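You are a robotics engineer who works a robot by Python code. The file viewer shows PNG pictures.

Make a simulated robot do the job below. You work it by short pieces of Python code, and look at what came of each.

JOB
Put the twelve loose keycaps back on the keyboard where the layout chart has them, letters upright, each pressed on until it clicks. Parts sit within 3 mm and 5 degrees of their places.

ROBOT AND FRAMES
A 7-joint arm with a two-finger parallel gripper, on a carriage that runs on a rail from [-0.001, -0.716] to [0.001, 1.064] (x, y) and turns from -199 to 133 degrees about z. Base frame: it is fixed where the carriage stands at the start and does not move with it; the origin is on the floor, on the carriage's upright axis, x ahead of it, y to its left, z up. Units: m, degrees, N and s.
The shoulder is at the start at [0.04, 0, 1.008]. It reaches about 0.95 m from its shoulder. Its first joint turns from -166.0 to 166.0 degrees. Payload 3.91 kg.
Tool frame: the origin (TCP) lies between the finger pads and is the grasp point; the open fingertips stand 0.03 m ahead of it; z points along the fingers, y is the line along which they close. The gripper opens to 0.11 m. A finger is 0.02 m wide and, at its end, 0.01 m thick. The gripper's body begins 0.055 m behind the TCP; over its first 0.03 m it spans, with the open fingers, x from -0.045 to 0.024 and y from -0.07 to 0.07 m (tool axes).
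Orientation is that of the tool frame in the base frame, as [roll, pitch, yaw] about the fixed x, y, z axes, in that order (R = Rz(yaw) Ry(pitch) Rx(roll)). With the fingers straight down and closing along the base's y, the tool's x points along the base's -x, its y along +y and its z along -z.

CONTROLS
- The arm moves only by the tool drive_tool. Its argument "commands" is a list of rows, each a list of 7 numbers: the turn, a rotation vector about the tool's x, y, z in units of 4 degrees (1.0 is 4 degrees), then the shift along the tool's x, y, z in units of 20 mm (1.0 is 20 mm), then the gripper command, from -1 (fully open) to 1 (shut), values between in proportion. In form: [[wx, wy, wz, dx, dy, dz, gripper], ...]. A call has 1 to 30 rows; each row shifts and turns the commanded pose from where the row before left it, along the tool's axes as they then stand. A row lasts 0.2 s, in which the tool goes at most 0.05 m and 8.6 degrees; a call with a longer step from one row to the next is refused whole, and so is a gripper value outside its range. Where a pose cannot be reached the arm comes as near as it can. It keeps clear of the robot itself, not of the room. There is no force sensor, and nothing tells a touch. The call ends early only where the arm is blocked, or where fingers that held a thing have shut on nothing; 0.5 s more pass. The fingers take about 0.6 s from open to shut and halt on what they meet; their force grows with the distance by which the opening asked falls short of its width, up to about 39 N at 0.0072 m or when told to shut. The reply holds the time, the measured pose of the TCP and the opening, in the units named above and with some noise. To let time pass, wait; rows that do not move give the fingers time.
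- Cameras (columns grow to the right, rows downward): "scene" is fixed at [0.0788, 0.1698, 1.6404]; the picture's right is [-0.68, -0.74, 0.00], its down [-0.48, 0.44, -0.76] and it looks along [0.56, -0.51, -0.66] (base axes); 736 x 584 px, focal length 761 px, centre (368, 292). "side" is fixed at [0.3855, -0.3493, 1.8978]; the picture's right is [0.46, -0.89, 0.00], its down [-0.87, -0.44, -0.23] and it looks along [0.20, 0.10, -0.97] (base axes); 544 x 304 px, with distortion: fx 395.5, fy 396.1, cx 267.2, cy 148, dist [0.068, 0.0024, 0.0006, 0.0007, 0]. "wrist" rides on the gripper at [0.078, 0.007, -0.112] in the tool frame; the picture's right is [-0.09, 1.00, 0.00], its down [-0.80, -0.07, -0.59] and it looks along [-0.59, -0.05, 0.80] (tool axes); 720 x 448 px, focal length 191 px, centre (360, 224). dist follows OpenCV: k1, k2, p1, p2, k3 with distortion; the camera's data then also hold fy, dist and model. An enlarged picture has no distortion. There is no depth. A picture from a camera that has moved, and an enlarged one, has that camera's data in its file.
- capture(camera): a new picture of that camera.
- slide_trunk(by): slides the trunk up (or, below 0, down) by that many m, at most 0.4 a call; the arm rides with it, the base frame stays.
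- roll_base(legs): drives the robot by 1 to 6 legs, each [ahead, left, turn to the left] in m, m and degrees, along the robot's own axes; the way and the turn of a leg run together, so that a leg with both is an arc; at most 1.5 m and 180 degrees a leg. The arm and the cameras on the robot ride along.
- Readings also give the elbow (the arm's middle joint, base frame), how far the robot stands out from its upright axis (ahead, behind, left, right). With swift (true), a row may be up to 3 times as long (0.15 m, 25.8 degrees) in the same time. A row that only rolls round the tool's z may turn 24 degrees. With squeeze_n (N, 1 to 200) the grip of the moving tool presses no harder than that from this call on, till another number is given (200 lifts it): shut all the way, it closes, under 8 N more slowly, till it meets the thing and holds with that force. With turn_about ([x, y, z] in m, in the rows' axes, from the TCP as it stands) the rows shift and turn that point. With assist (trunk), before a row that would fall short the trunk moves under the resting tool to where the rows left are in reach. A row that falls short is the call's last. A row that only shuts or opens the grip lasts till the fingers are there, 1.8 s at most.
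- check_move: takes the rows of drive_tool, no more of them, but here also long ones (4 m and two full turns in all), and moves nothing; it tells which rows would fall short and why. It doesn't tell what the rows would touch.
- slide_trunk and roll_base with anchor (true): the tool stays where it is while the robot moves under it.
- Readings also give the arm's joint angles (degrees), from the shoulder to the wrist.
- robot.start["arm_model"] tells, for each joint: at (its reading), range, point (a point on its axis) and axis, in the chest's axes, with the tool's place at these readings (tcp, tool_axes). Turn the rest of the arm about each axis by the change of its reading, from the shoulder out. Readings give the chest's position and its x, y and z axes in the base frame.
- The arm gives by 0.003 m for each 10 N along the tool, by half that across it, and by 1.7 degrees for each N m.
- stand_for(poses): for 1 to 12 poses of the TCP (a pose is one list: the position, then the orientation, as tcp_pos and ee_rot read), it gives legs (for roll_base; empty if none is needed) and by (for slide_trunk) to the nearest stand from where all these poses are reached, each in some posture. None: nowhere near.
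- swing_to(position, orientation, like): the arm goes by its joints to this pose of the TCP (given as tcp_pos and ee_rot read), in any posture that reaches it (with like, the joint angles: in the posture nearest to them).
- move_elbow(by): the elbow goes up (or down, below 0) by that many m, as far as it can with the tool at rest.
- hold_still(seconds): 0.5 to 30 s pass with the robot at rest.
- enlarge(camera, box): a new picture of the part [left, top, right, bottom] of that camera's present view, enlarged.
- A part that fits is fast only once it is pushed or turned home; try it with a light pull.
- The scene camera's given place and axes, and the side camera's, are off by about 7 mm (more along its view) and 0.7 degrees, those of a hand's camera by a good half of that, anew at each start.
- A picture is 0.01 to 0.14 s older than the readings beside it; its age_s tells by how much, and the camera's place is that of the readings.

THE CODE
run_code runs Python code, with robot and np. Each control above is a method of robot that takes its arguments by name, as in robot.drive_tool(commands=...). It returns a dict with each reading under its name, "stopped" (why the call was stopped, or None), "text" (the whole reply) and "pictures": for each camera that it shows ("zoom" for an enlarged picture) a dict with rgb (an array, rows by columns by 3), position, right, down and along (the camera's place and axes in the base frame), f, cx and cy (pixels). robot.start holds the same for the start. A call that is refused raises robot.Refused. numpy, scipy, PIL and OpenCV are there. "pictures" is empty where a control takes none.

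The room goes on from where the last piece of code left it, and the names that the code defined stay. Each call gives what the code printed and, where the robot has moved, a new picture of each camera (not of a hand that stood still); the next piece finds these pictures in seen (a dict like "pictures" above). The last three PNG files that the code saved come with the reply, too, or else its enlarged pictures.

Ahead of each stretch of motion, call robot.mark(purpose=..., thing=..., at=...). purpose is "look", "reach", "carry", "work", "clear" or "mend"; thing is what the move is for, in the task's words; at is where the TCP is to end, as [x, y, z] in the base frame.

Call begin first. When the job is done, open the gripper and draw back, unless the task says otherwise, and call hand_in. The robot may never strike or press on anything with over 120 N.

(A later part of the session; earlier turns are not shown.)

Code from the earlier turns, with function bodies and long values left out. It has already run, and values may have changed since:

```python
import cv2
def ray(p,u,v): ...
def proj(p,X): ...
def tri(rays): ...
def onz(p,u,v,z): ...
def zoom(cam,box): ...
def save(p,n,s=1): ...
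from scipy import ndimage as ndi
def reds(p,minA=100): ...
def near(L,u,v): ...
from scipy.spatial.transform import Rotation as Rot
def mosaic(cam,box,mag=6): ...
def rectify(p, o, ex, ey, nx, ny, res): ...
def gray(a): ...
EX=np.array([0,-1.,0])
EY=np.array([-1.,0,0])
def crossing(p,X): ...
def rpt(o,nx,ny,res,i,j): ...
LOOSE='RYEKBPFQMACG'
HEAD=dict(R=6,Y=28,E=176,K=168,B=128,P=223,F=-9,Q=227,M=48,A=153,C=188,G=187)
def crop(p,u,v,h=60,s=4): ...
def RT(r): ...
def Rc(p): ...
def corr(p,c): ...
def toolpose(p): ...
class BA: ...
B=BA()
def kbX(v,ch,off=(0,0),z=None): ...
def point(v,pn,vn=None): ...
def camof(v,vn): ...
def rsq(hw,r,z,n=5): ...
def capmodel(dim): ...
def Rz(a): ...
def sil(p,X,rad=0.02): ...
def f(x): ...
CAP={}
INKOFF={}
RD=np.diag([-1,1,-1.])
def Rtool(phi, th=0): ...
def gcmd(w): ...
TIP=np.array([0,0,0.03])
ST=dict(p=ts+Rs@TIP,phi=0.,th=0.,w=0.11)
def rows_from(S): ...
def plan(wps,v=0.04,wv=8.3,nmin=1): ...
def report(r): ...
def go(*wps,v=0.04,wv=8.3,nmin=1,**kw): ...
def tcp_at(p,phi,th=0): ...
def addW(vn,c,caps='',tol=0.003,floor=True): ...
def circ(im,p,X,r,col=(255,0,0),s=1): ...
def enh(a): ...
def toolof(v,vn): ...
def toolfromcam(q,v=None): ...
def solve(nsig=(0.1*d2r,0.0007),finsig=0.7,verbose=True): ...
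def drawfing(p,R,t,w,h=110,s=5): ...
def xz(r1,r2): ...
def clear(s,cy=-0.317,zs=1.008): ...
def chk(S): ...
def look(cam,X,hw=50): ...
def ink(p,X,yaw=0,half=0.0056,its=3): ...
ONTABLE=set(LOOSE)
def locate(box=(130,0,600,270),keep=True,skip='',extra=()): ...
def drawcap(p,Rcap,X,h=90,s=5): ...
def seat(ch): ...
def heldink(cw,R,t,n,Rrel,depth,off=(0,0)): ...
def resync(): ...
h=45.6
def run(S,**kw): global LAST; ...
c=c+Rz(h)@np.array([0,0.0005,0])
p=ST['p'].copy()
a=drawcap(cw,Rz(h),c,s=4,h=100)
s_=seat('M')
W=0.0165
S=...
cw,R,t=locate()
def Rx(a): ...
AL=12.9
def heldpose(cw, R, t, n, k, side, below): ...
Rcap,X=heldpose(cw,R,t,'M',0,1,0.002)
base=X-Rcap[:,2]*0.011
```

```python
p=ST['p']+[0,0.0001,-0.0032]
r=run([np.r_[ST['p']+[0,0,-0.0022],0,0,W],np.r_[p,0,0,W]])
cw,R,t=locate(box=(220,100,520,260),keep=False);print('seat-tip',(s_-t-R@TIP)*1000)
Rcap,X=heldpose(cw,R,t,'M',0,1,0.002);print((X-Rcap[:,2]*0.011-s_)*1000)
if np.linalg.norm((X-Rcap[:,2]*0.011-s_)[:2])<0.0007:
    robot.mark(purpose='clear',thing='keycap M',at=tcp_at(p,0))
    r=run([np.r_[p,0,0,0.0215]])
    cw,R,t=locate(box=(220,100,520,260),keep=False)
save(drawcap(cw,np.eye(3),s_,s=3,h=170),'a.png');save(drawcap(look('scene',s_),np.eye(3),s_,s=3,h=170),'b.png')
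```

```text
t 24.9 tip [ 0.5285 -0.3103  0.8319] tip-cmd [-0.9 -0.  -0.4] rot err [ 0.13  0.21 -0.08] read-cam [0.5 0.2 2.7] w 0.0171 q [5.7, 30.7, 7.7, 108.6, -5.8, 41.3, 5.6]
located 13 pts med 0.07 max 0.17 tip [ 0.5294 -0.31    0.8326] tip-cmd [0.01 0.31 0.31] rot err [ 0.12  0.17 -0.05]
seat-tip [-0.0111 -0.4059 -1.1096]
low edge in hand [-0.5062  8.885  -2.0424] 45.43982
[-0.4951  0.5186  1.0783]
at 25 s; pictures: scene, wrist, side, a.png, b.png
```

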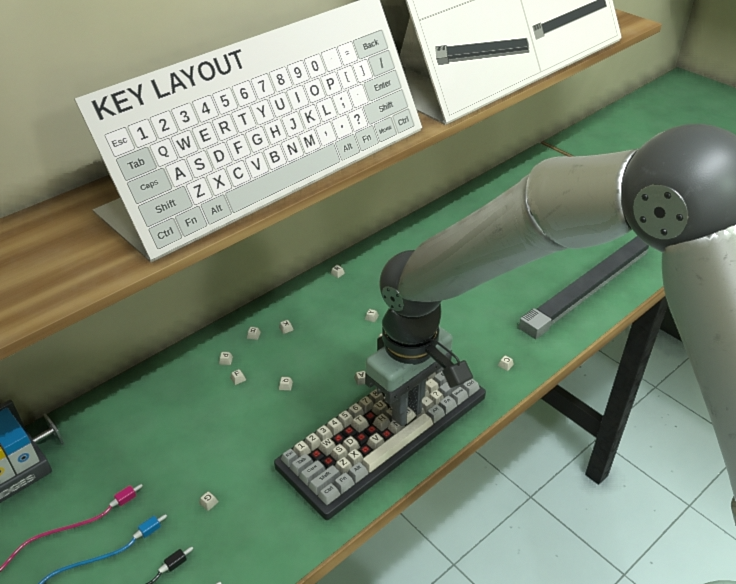

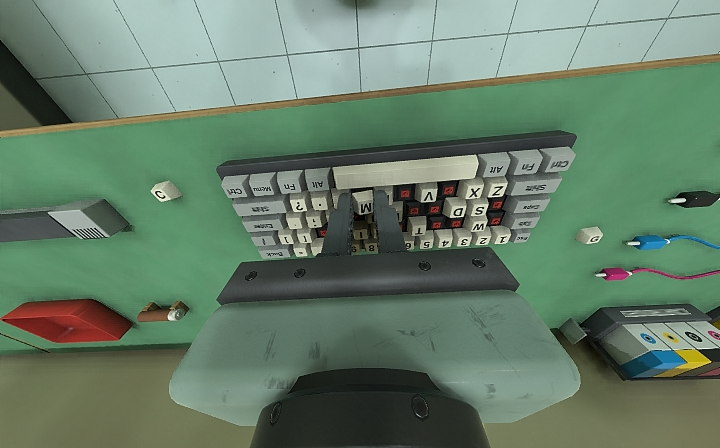

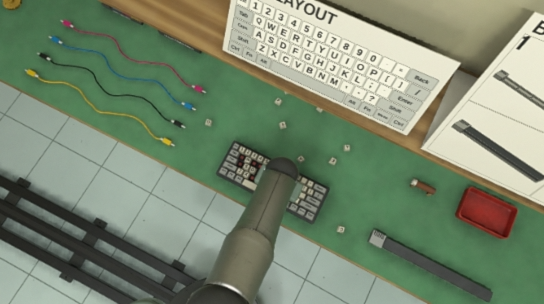

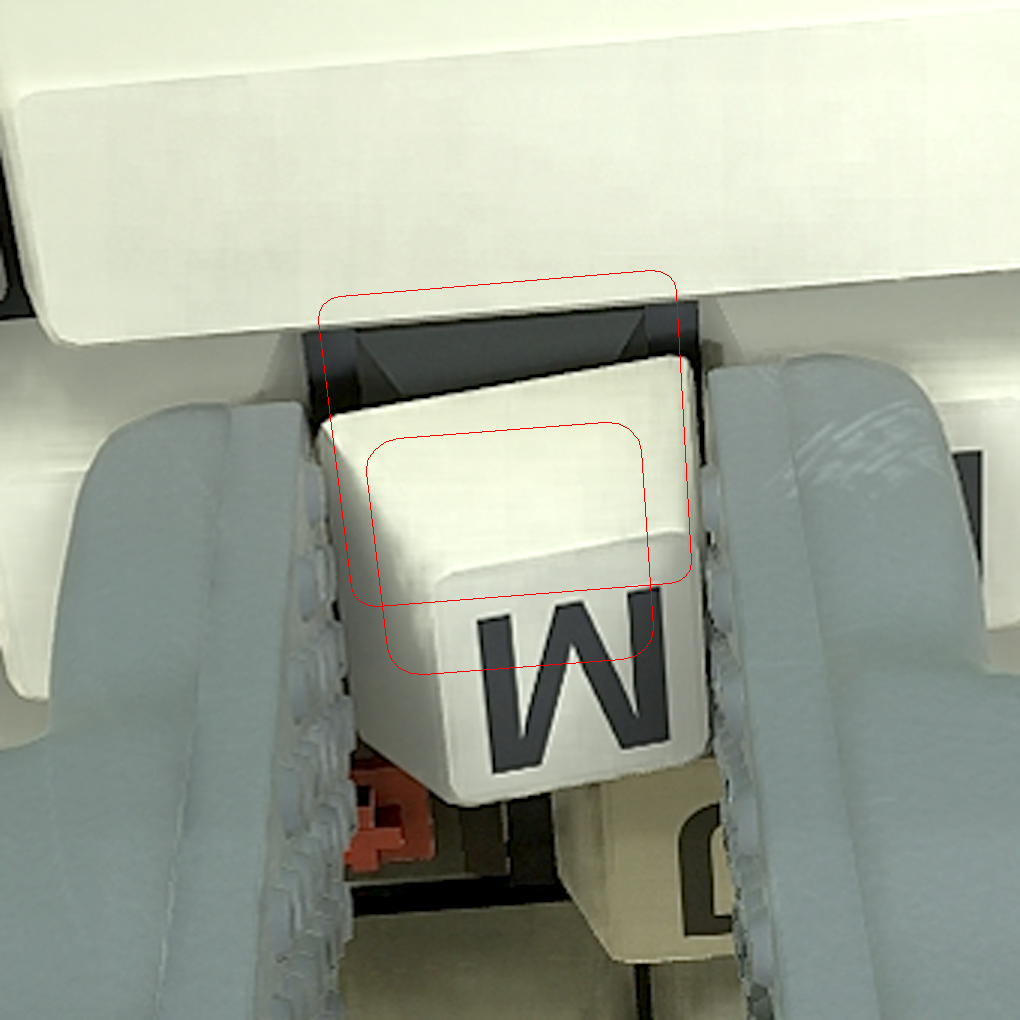

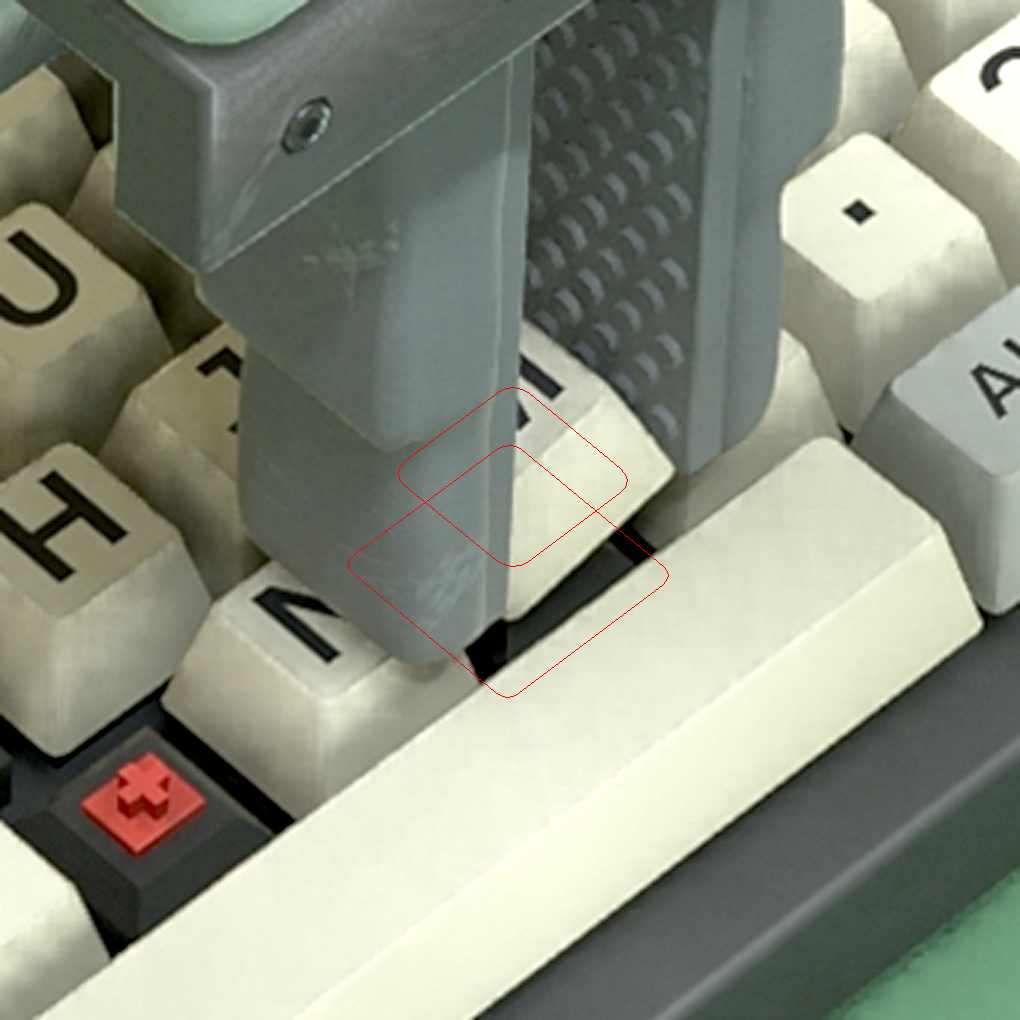

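```python
p=ST['p']+[0.0005,-0.0005,0]
r=run([np.r_[p,0,0,W],np.r_[p,0,0,0.0215]])
cw,R,t=locate(box=(220,100,520,260),keep=False)
sc_=look('scene',s_)
save(drawcap(cw,np.eye(3),s_,s=3,h=170),'a.png');save(drawcap(sc_,np.eye(3),s_,s=3,h=170),'b.png')
```

```text
t 25.4 tip [ 0.529  -0.3113  0.8309] tip-cmd [-0.8 -0.5 -1.4] rot err [0.16 0.22 0.02] read-cam [0.8 0.9 2.8] w 0.0214 q [5.8, 30.8, 7.7, 108.4, -5.7, 41.3, 5.5]
located 14 pts med 0.08 max 0.12 tip [ 0.5302 -0.3107  0.8325] tip-cmd [0.31 0.09 0.27] rot err [ 0.13  0.18 -0.03]
at 25 s; pictures: scene, wrist, side, a.png, b.png
```

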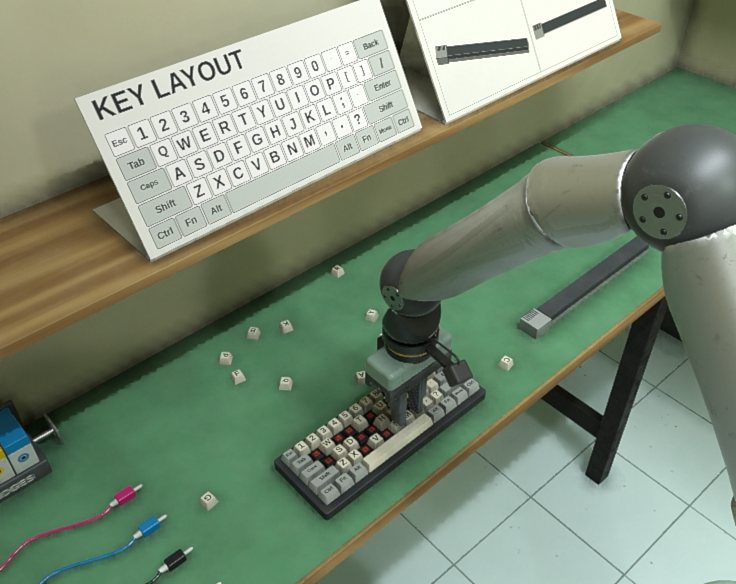

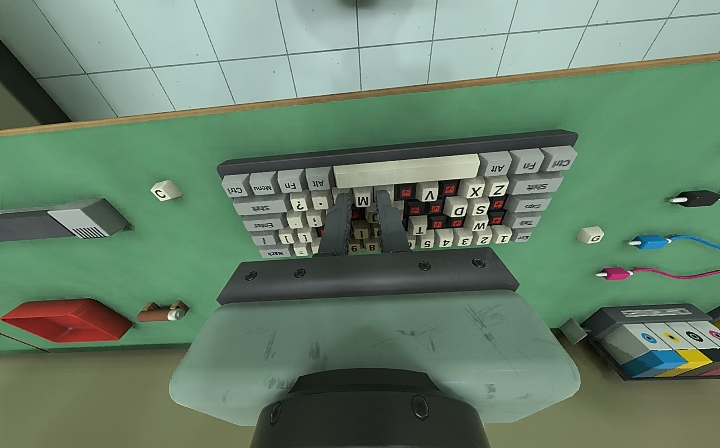

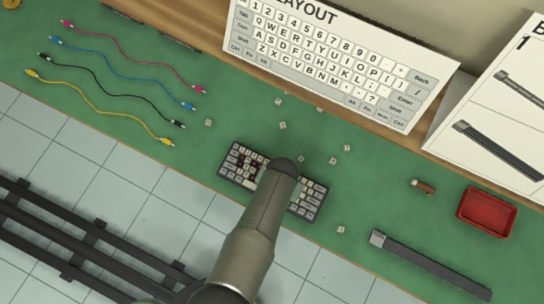

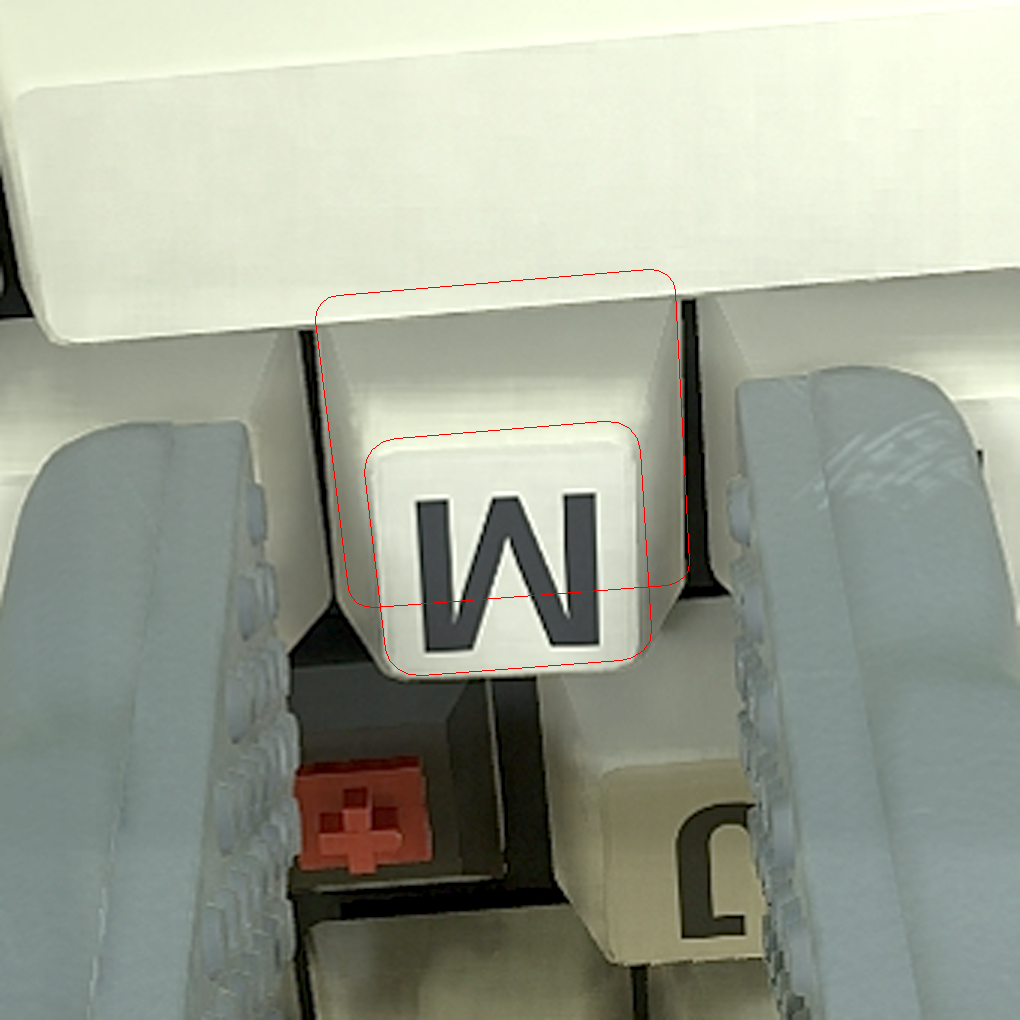

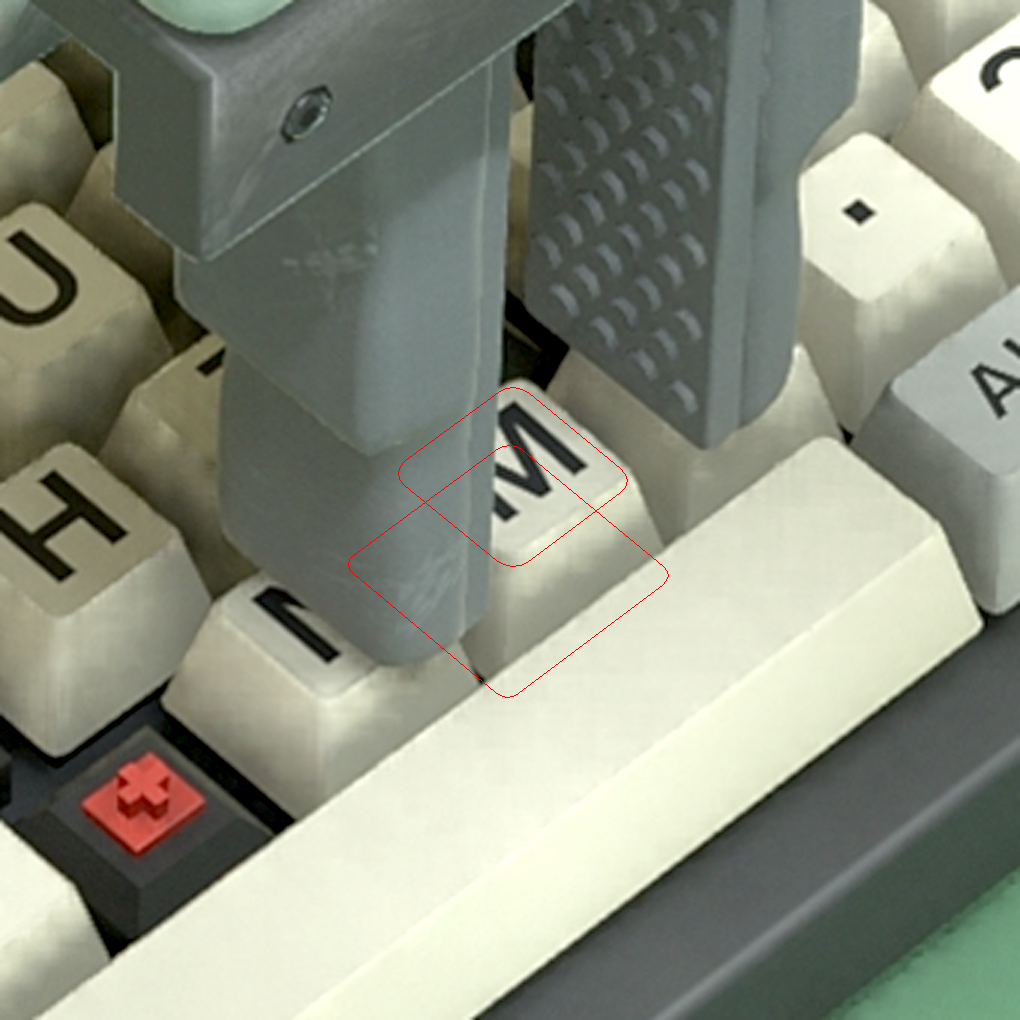

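```python
cS=camof(B.v,'S')
def norm_ink(a):
    g=gray(a);c=g[25:-25,25:-25];bg=np.percentile(c,75);lo=np.percentile(c,3)
    return np.clip((bg-g)/(bg-lo)*1.6-0.3,0,1).astype(np.float32)
CAPI={n:point(B.v,('cap',n))-Rz(HEAD[n])@INKOFF[n] for n in LOOSE}
TPL={}
for n in LOOSE:
    a=norm_ink(rectify(cS,CAPI[n]+Rz(HEAD[n])@INKOFF[n],Rz(HEAD[n])@EX,Rz(HEAD[n])@EY,150,150,0.0001))
    l,k=ndi.label(a>0.5);sz=[(l[35:-35,35:-35]==i).sum() for i in range(1,k+1)];m=ndi.binary_dilation(l==np.argmax(sz)+1,iterations=7)
    TPL[n]=(a*m,m)
def letter(p,n,Rcap,X,yaws=(0,)):
    # in-plane fit; returns top centre, yaw change, score
    T,m=TPL[n];Tb=ndi.gaussian_filter(T,1.5);best=None
    Xi=X+Rcap@INKOFF[n]
    for y in yaws:
        Ry=Rcap@Rz(y);g=gray(rectify(p,Xi,Ry@EX,Ry@EY,230,230,0.0001))
        cc=cv2.matchTemplate(-ndi.gaussian_filter(g,1.5),Tb,cv2.TM_CCOEFF_NORMED,mask=m.astype(np.float32));cc[~np.isfinite(cc)]=-1
        j,i=np.unravel_index(np.argmax(cc),cc.shape)
        if best is None or cc[j,i]>best[0]: best=(cc[j,i],y,Xi+Ry@(EX*(i-40)+EY*(j-40))*0.0001)
    _,y0,Xi=best;tv=Tb[m];tv=(tv-tv.mean())/tv.std()
    def f(x):
        Ry=Rcap@Rz(y0+x[2]);g=ndi.gaussian_filter(gray(rectify(p,Xi+Rcap@np.array([x[0],x[1],0])*0.0001,Ry@EX,Ry@EY,150,150,0.0001)),2)[m]
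        return -(g-g.mean())/g.std()-tv
    x=np.zeros(3)
    for it in range(8):
        e=f(x);J=np.stack([(f(x+d)-f(x-d))/2 for d in np.eye(3)],1);x=x-np.linalg.lstsq(J,e,rcond=None)[0]
    e=f(x);Xi=Xi+Rcap@np.array([x[0],x[1],0])*0.0001
    return Xi-Rcap@Rz(y0+x[2])@INKOFF[n],y0+x[2],1-(e**2).mean()/2
def seated(n,cams):
    s=seat(n);rs=[]
    for p in cams:
        X,y,sc=letter(p,n,np.eye(3),s,yaws=(-8,0,8));print(' ',n,p.get('cam'),((X-s)[:2]*1000).round(2),'yaw',round(y,1),'score',round(float(sc),2))
        if sc>0.88: rs.append(ray(p,*proj(p,X)[0]))
    if len(rs)>1: X,e=tri(rs);print('  3D',((X-s)*1000).round(2),np.round(np.array(e)*1000,2))
seated('M',[cw,sc_])
cw,R,t=locate(box=(220,100,520,260),keep=False);seated('M',[cw])
off=(t+R@TIP)-ST['p']
robot.mark(purpose='work',thing='keycap M',at=tcp_at(s_,0))
q=s_-off
r=run([np.r_[q+[0,0,0.004],0,0,0.0215],np.r_[q+[0,0,0.0035],0,0,0.0],np.r_[q+[0,0,0.002],0,0,0.0],np.r_[q+[0,0,0.0],0,0,0.0]])
cw,R,t=locate(box=(220,100,520,260),keep=False);print('tip-seat',(t+R@TIP-s_)*1000)
ims=[drawcap(cw,np.eye(3),s_,s=3,h=90)]
for dz in (-0.002,-0.004,-0.006):
    r=run([np.r_[q+[0,0,dz],0,0,0.0]])
    cw,R,t=locate(box=(220,100,520,260),keep=False);print('tip-seat',(t+R@TIP-s_)*1000)
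    ims.append(drawcap(cw,np.eye(3),s_,s=3,h=90))
print(r['text'])
save(np.vstack([np.hstack(ims[:2]),np.hstack(ims[2:])]),'a.png');save(drawcap(look('scene',s_),np.eye(3),s_,s=3,h=170),'b.png')
```

```text
M wrist [ 0.54 -0.07] yaw -2.4 score 0.95
  M scene [ 0.48 -0.77] yaw -2.6 score 0.81
located 14 pts med 0.09 max 0.12 tip [ 0.5302 -0.3107  0.8325] tip-cmd [0.31 0.09 0.27] rot err [ 0.13  0.18 -0.03]
  M wrist [ 0.54 -0.07] yaw -2.3 score 0.95
t 26.6 tip [ 0.5286 -0.3111  0.8321] tip-cmd [-0.5 -0.6  0.9] rot err [ 0.18  0.14 -0.01] read-cam [ 0.2 -0.6  2.5] w 0.0 q [5.8, 30.7, 7.7, 108.6, -5.7, 41.2, 5.5]
located 16 pts med 0.1 max 0.75 tip [ 0.5291 -0.311   0.8329] tip-cmd [ 0.02 -0.53  1.7 ] rot err [ 0.11  0.1  -0.06]
tip-seat [-0.2839 -0.6192  1.4316]
t 27.0 tip [ 0.5278 -0.31    0.8332] tip-cmd [-1.3  0.4  4. ] rot err [0.19 0.12 0.06] read-cam [ 1.8 -0.6  0.2] w 0.0 q [5.8, 30.8, 7.7, 108.6, -5.8, 41.1, 5.5]
located 16 pts med 0.1 max 0.63 tip [ 0.5291 -0.311   0.8319] tip-cmd [ 0.05 -0.53  2.76] rot err [ 0.1   0.09 -0.05]
tip-seat [-0.2552 -0.6215  0.4921]
t 27.4 tip [ 0.5279 -0.31    0.8332] tip-cmd [-1.2  0.5  6. ] rot err [0.14 0.17 0.03] read-cam [ 1.8 -0.5  0.1] w 0.0 q [5.7, 30.9, 7.7, 108.5, -5.8, 41.2, 5.6]
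located 16 pts med 0.09 max 0.61 tip [ 0.5292 -0.311   0.8319] tip-cmd [ 0.12 -0.51  4.72] rot err [ 0.05  0.14 -0.08]
tip-seat [-0.1825 -0.596   0.4483]
t 27.8 tip [ 0.5296 -0.3111  0.8319] tip-cmd [ 0.5 -0.7  6.7] rot err [ 0.04  0.17 -0.11] read-cam [0.3 0.6 1.4] w 0.0 q [5.7, 31.0, 7.6, 108.4, -5.8, 41.2, 5.6]
located 16 pts med 0.1 max 0.62 tip [ 0.5292 -0.311   0.8319] tip-cmd [ 0.16 -0.49  6.67] rot err [ 0.01  0.16 -0.11]
tip-seat [-0.1452 -0.5814  0.4032]
clock: 27.8
tcp_pos: [0.5299, -0.3106, 0.8633]
ee_rot: [179.9, -0.2, 179.9]
gripper_width: 0.0
joint angles: [5.7, 31.0, 7.6, 108.4, -5.8, 41.2, 5.6]
elbow: [0.2652, -0.3343, 1.3167]
joints allow a turn about the tool's z of: [220.0, -220.0]
trunk travel left (down, up): [-0.453, 0.137]
robot x, y, heading: [0.0014, -0.3201, 0.2]
stands out: [0.58, 0.209, 1.592, 0.61]
chest position: [-0.0007, -0.3171, 1.0089]
chest axes: [[1.0, 0.0045, 0.0009], [-0.0045, 1.0, 0.0001], [-0.0009, -0.0001, 1.0]]
at 28 s; pictures: scene, wrist, side, a.png, b.png
```

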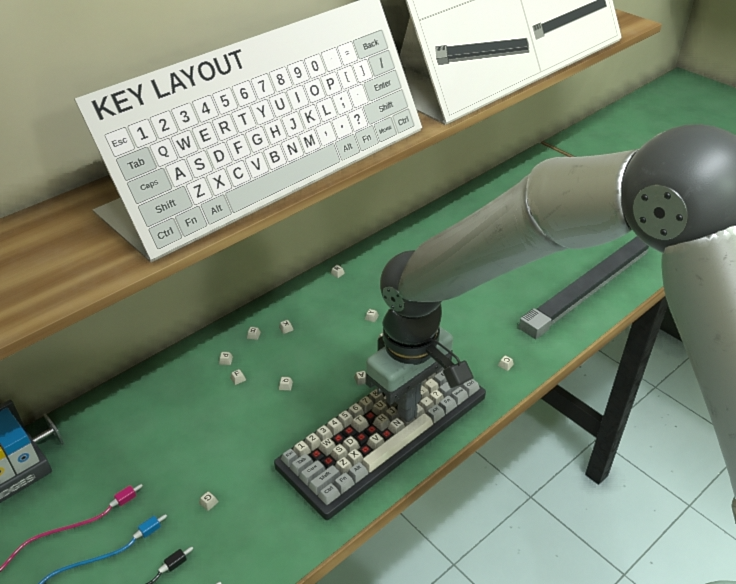

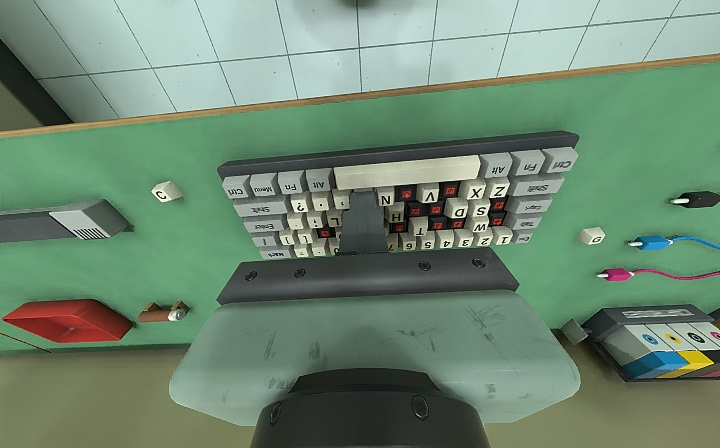

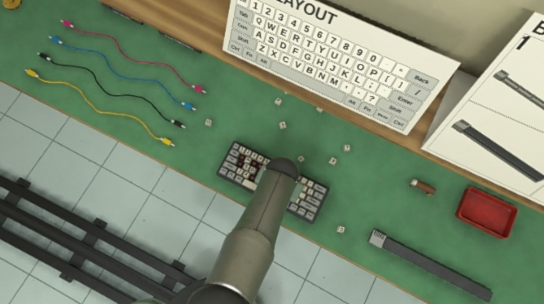

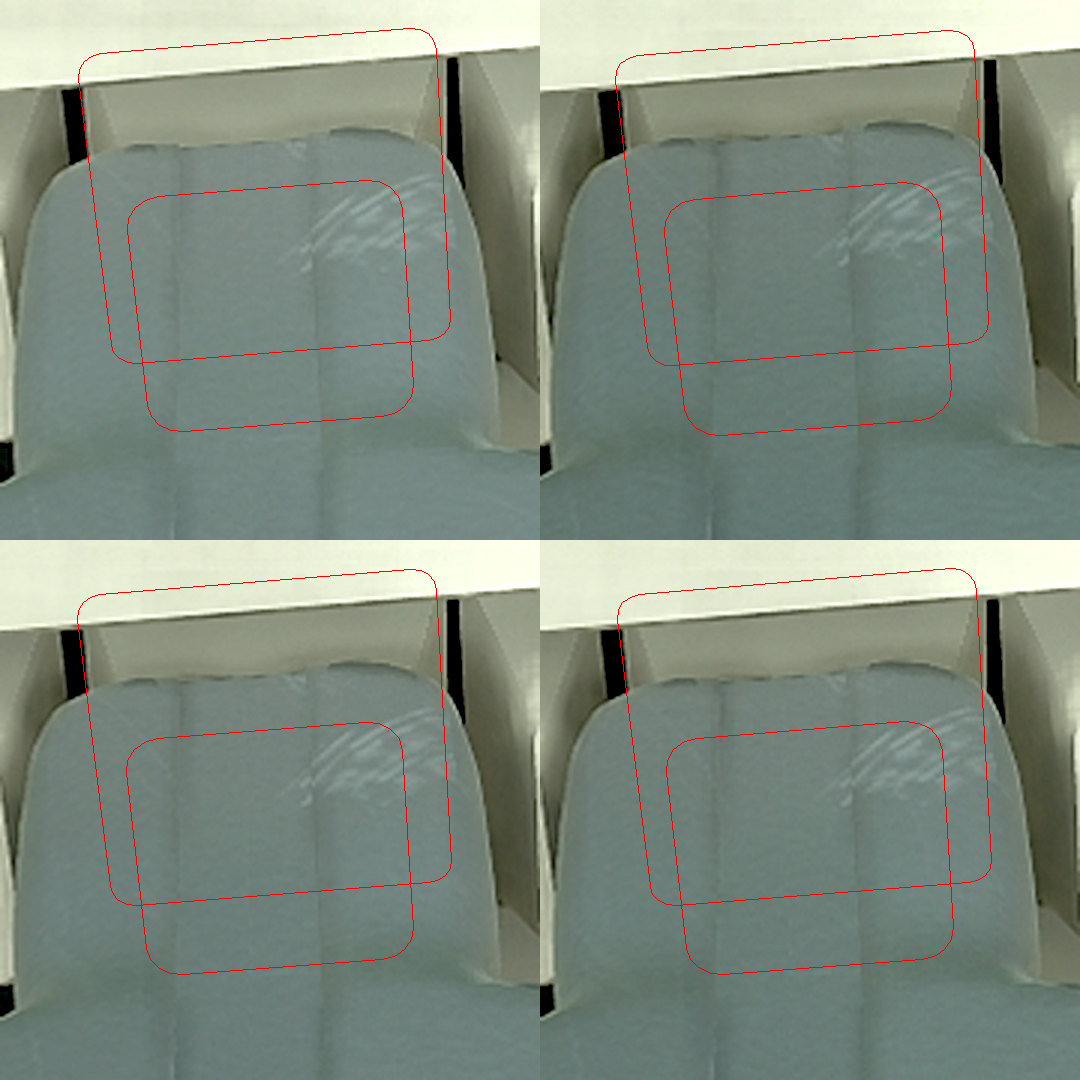

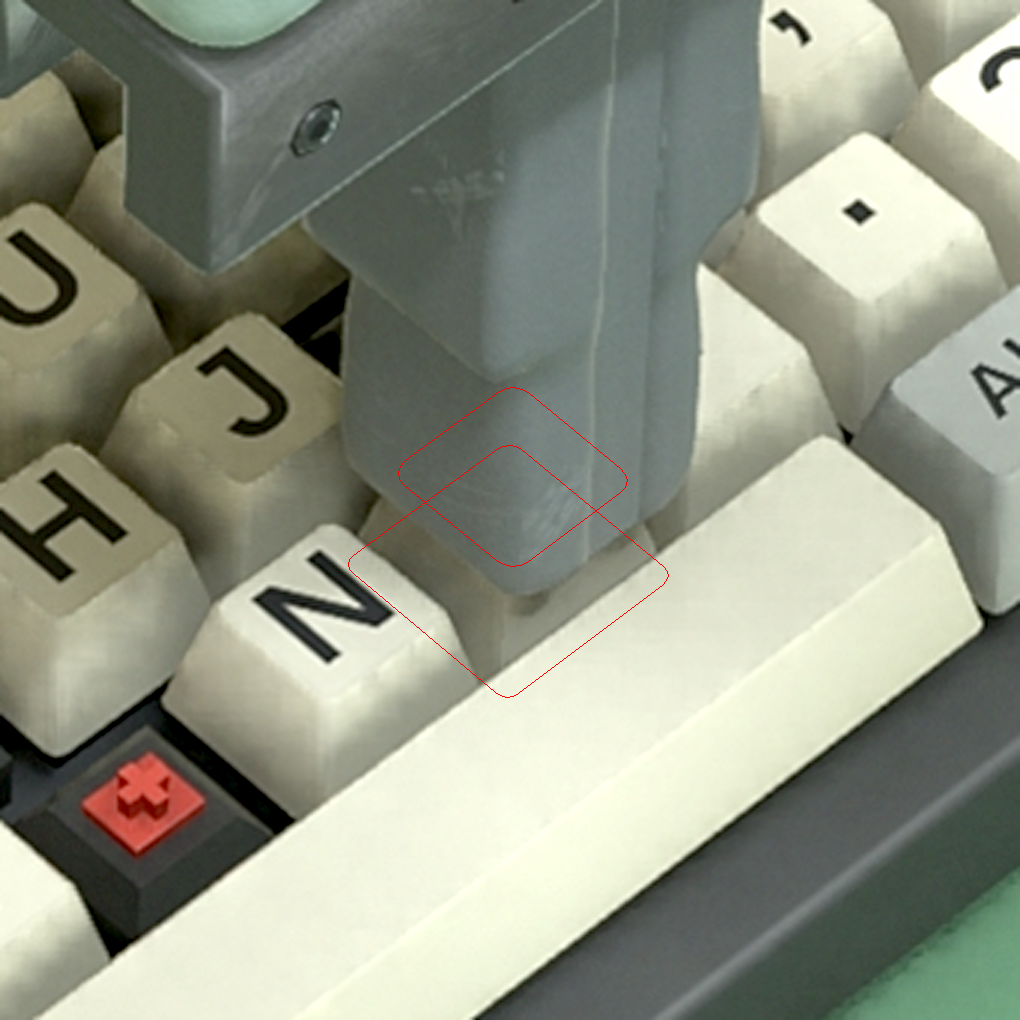

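```python
def gotocap(n,phi,via,d=0.0092,w=0.022,th=0,v=0.04):
    c=CAP[n];robot.mark(purpose='reach',thing='keycap '+n,at=tcp_at(c-[0,0,d],phi,th))
    S=plan(via+[np.r_[c+[0,0,0.005],phi,th,w],np.r_[c-[0,0,d],phi,th,w]],v=v);k=chk(S);print(k)
    assert k['shelf']>0.009 and k['wall']>0.01
    return run(S)
n='C';c=CAP[n];h=HEAD[n]-270;p=ST['p']
r=gotocap(n,h,[[p[0],p[1],0.838,0,0,0],[p[0],p[1]-0.03,0.848,-12,0,0.022],[c[0],c[1]+0.03,0.845,h+6,0,0.022]])
cw,R,t=locate(box=(0,0,720,270));print('cap-tip',Rz(h).T@(c-t-R@TIP)*1000)
print(letter(cw,n,Rz(HEAD[n]),c),c)
sc_=look('scene',seat('M'));seated('M',[sc_])
save(drawcap(cw,Rz(h),c,s=4,h=120),'a.png');save(drawcap(sc_,np.eye(3),seat('M'),s=3,h=170),'b.png')
```

```text
{'n': 16, 'reach': np.float64(0.516), 'shelf': np.float64(0.1188), 'wall': np.float64(0.2997)}
t 31.5 tip [ 0.5185 -0.5104  0.7996] tip-cmd [ 0.3 -1.5 -0.2] rot err [0.13 0.47 0.05] read-cam [-0.8  1.6  1.7] w 0.0207 q [12.5, 37.6, -12.6, 103.4, 11.6, 40.7, 50.1]
located 2 pts med 0.02 max 0.03 tip [ 0.5191 -0.5093  0.7993] tip-cmd [ 0.94 -0.45 -0.54] rot err [0.18 0.42 0.05]
cap-tip [-0.5885 -0.8575  9.7353]
(array([ 0.5183, -0.5089,  0.809 ]), np.float64(-0.2776528332615271), np.float32(0.92466354)) [ 0.5182 -0.5089  0.809 ]
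  M scene [-0.06  0.22] yaw -2.3 score 0.99
at 31 s; pictures: scene, wrist, side, a.png, b.png
```

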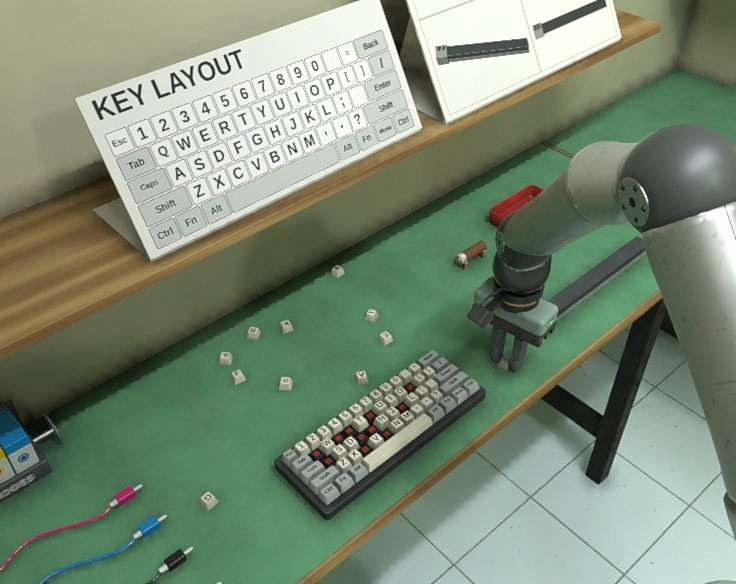

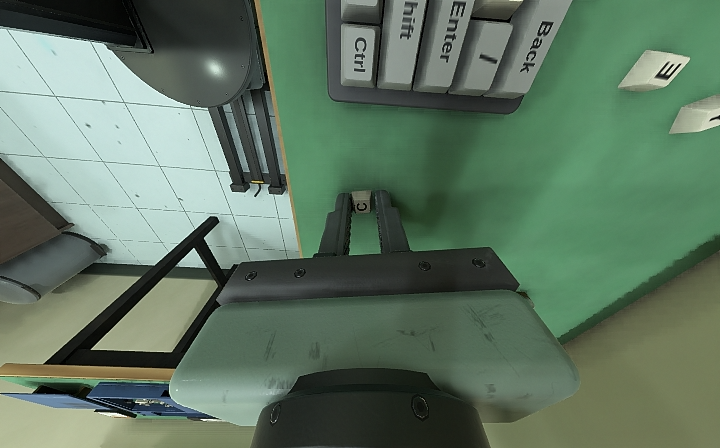

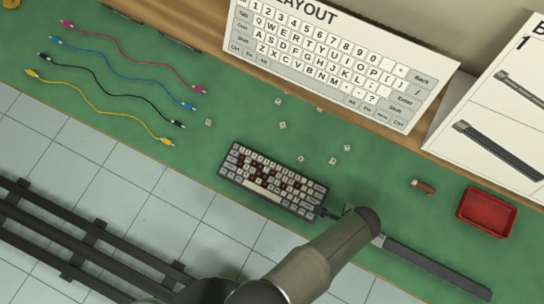

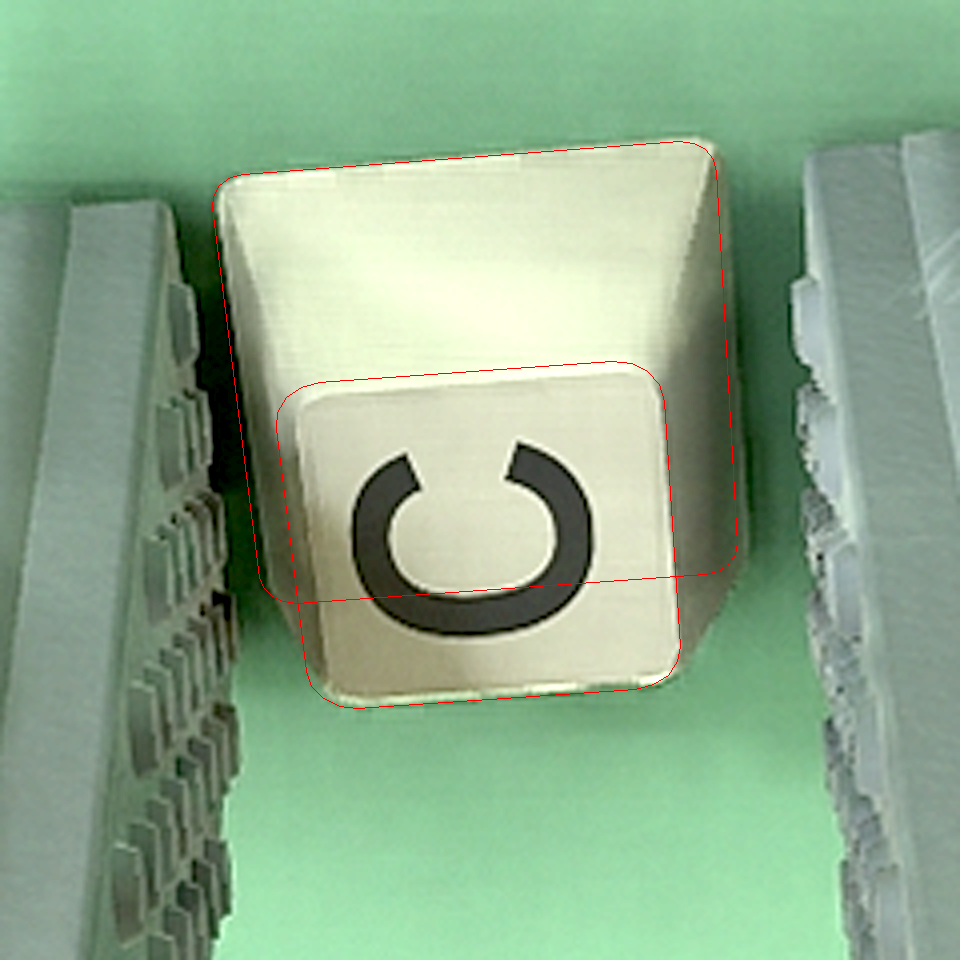

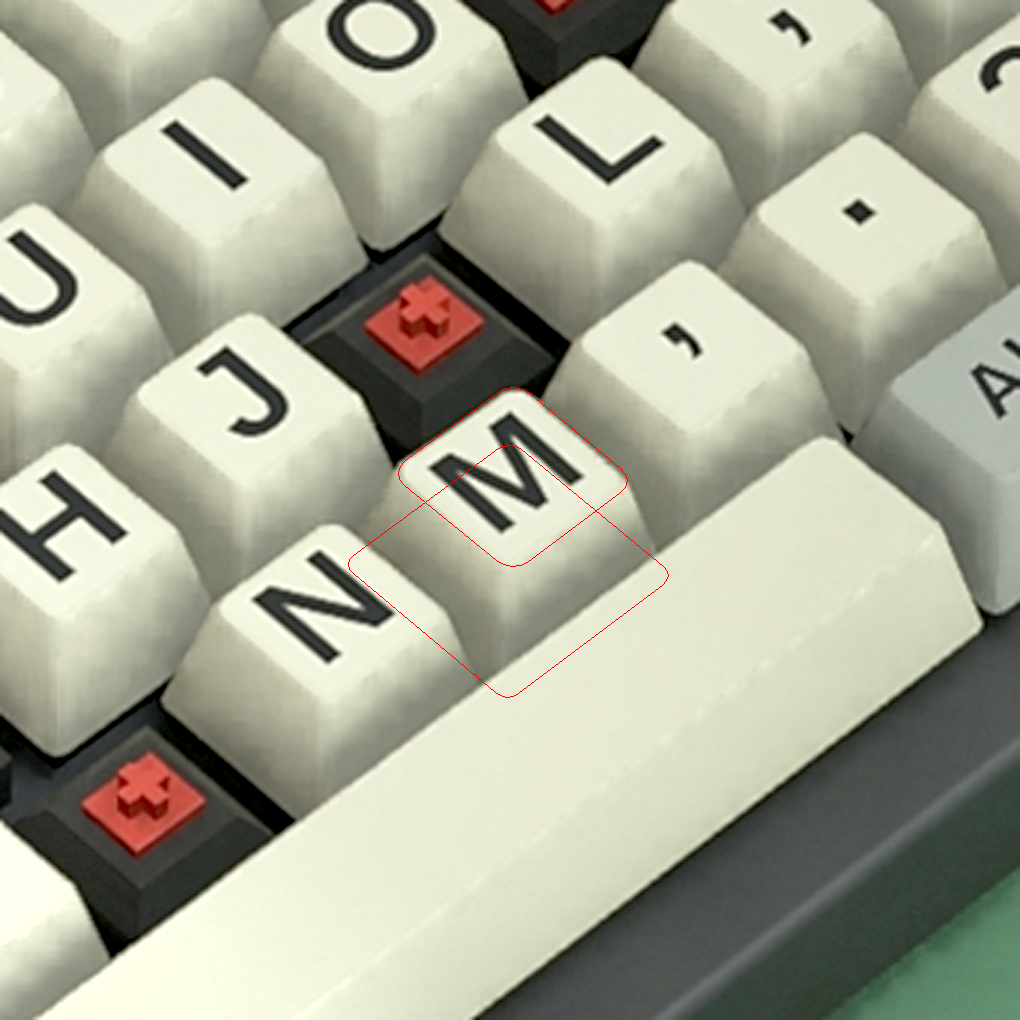

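```python
p=ST['p']+Rz(h)@np.array([-0.0005,-0.0002,0.0005])
ONTABLE.discard(n)
r=run([np.r_[p,h,0,W]])
cw,R,t=locate(box=(300,0,720,270),keep=False);print('cap-tip',Rz(h).T@(c-t-R@TIP)*1000)
save(drawcap(cw,Rz(h),c,s=4,h=120),'a.png');save(drawcap(look('scene',c),Rz(h),c,s=5,h=100),'b.png')
```

```text
t 32.4 tip [ 0.5178 -0.5085  0.8013] tip-cmd [-0.1 -0.1  1. ] rot err [0.1  0.43 0.02] read-cam [ 1.  -0.9  0.3] w 0.0175 q [12.5, 37.5, -12.7, 103.4, 11.6, 40.8, 50.1]
located 1 pts med 0.01 max 0.01 tip [ 0.5179 -0.5092  0.8014] tip-cmd [-0.06 -0.78  1.08] rot err [ 0.08  0.43 -0.01]
cap-tip [-0.258   0.3801  7.6184]
at 32 s; pictures: scene, wrist, side, a.png, b.png
```

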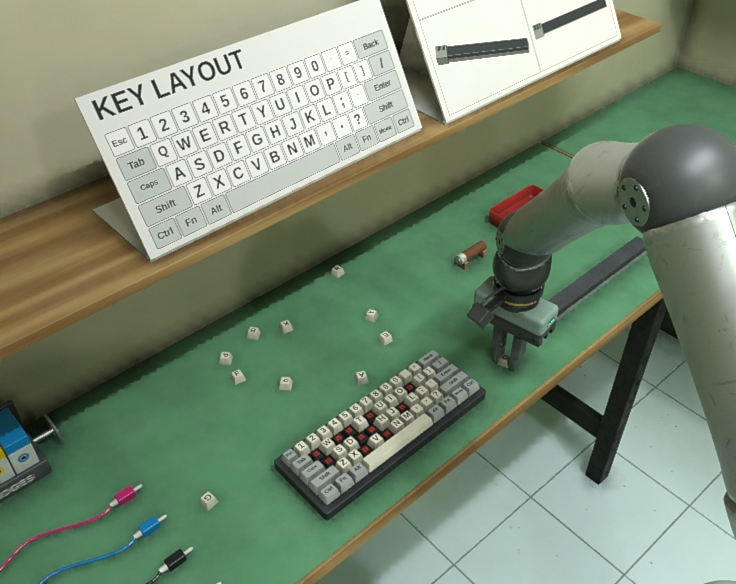

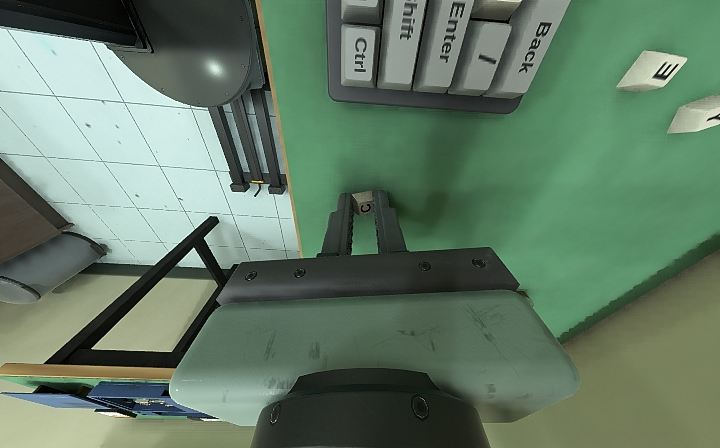

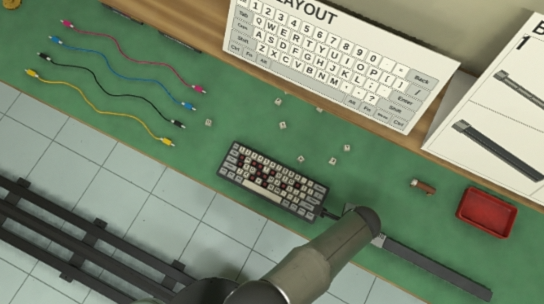

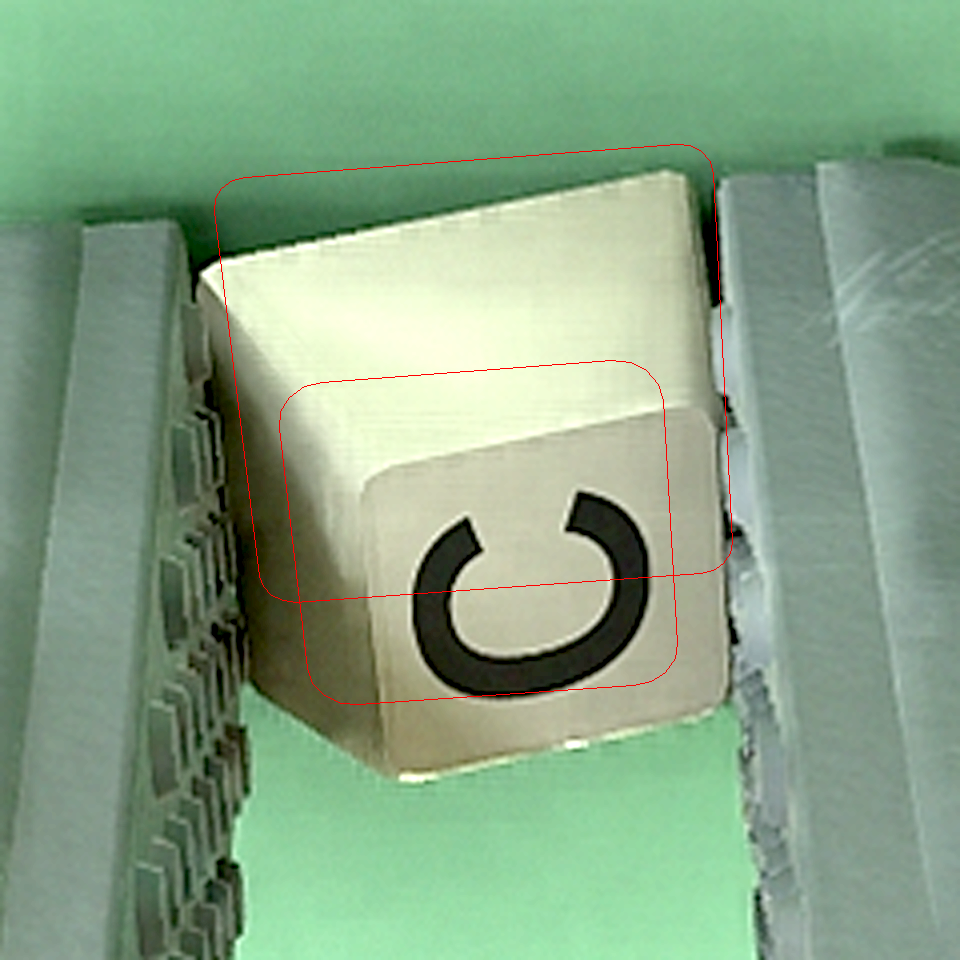

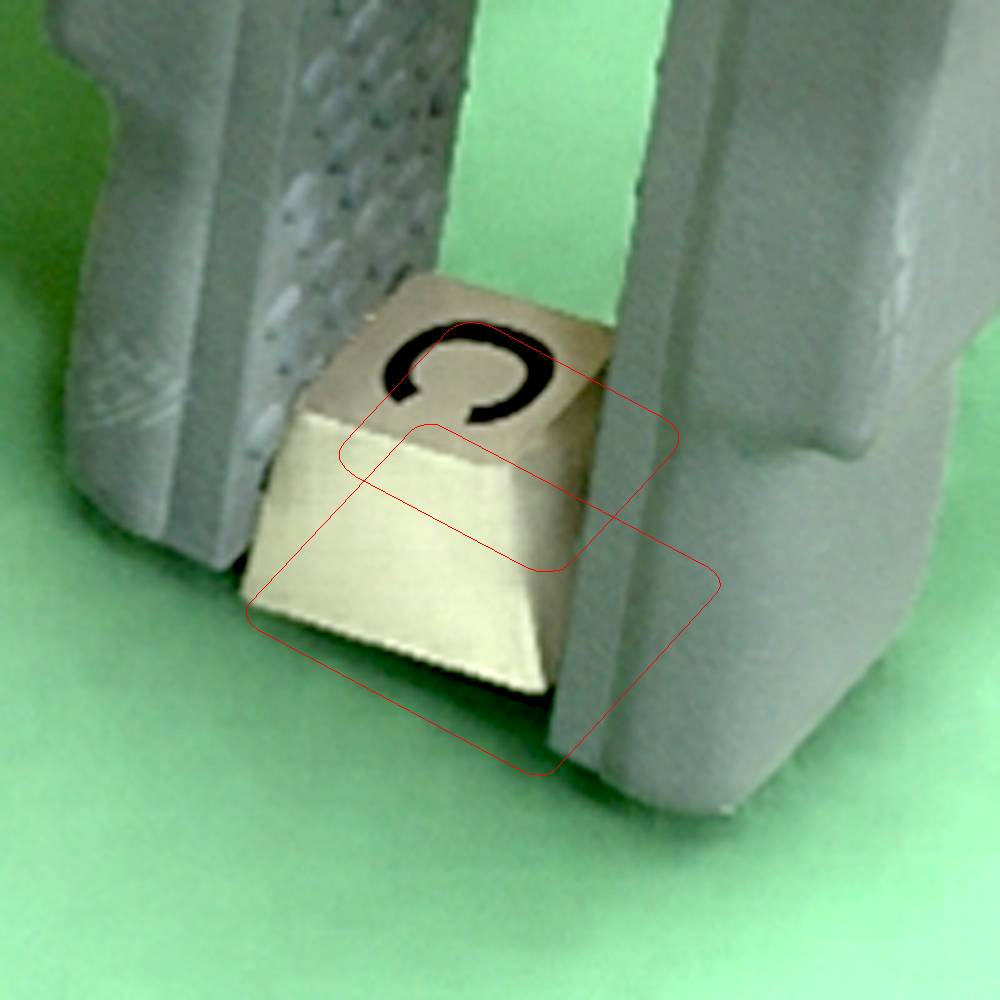

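```python
sc_=look('scene',c);u,v=proj(sc_,c-[0,0,0.004])[0];o=np.array([round(u)-100,round(v)-100])
P=np.array([[0.0096,sy*(0.0175/2+0.00075),0.0297] for sy in (1,-1)])@R.T+t
d=(np.array([[222,571],[551,747]])/5+o-proj(sc_,P));print('finger px err',d)
def heldpose(cw,R,t,n,k,below,sides=(1,-1),pitch=0,verbose=True):
    F=R@RD.T;best=None
    for side in sides:
        Rr=Rot.from_euler('y',pitch,degrees=True).as_matrix()@Rx(-side*AL);Rcap=F@Rr@Rz(k)
        edge=Rr@np.array([0,side*0.009,-0.011])
        X=t+R@TIP+F@(np.array([0,side*0.0087,-below])-edge)
        X,y,sc=letter(cw,n,Rcap,X)
        e=F.T@(X-t-R@TIP)+edge
        sc=sc-abs(abs(e[1])-0.0088)*100-abs(y)*0.02
        if best is None or sc>best[0]: best=(sc,side,Rcap,X,y,e)
    sc,side,Rcap,X,y,e=best
    if verbose: print('held: side',side,'score',round(float(sc),2),'yaw',round(y,1),'low edge in hand',(e*1000).round(2))
    return Rcap,X,side,sc
Rcap,X,side,sc=heldpose(cw,R,t,n,-90,0.002)
Xs,y,s2=letter(sc_,n,Rcap,X);uv=proj(sc_,Xs)[0]-d.mean(0)
X3,e=tri([ray(cw,*proj(cw,X)[0]),ray(sc_,*uv)]);print(s2,y,(X3-X)*1000,e)
below=0.002-(X3-X)[2];print('below',below)
Rcap,X,side,sc=heldpose(cw,R,t,n,-90,below)
inh=(R@RD.T).T@(X-Rcap[:,2]*0.011-t-R@TIP);print('base centre in hand',inh*1000)
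s_=seat(n);ph=90
q=s_-Rz(ph)@np.r_[inh[:2],0]-np.array([0.0003,0,0.0003])
robot.mark(purpose='carry',thing='keycap C',at=tcp_at(q+[0,0,0.0012],ph))
p=ST['p']
S=plan([[p[0],p[1]+0.002,0.825,h+3,0,W],[p[0],p[1]+0.035,0.846,h+25,0,W],[q[0],q[1]-0.008,0.843,ph-3,0,W],np.r_[q+[0,0,0.003],ph,0,W]]);print(chk(S))
r=run(S)
cw,R,t=locate();Rcap,X,side,sc=heldpose(cw,R,t,n,-90,below);print('base-seat',(X-Rcap[:,2]*0.011-s_)*1000)
save(np.hstack([drawcap(cw,Rcap,X,s=4,h=100),drawcap(look('scene',s_),Rcap,X,s=4,h=100)]),'a.png')
```

```text
finger px err [[-2.9577  0.0893]
 [-2.7589  0.4949]]
held: side 1 score 0.94 yaw 0.8 low edge in hand [ 0.29  8.71 -2.  ]
0.980898 0.7275693561532535 [-0.0802  1.0845  1.5881] [np.float64(9.060116182481912e-05), np.float64(9.060116182467387e-05)]
below 0.0004118776143345864
held: side 1 score 0.95 yaw 0.8 low edge in hand [-0.71  8.74 -0.42]
base centre in hand [-0.7108 -0.033   1.5882]
{'n': 25, 'reach': np.float64(0.516), 'shelf': np.float64(0.1193), 'wall': np.float64(0.2902)}
t 37.9 tip [ 0.5293 -0.2346  0.8351] tip-cmd [ 0.2 -0.8  0.9] rot err [-0.16 -0.08 -0.21] read-cam [-0.5  0.5  1.7] w 0.0176 q [13.2, 34.2, 29.1, 107.1, -23.2, 44.7, -61.1]
located 21 pts med 0.13 max 0.53 tip [ 0.5295 -0.2345  0.8349] tip-cmd [ 0.46 -0.71  0.78] rot err [-0.19  0.06 -0.16]
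held: side 1 score 0.81 yaw 2.5 low edge in hand [-0.72  8.79 -0.43]
base-seat [ 0.1099 -0.7158  5.0553]
at 38 s; pictures: scene, wrist, side, a.png
```

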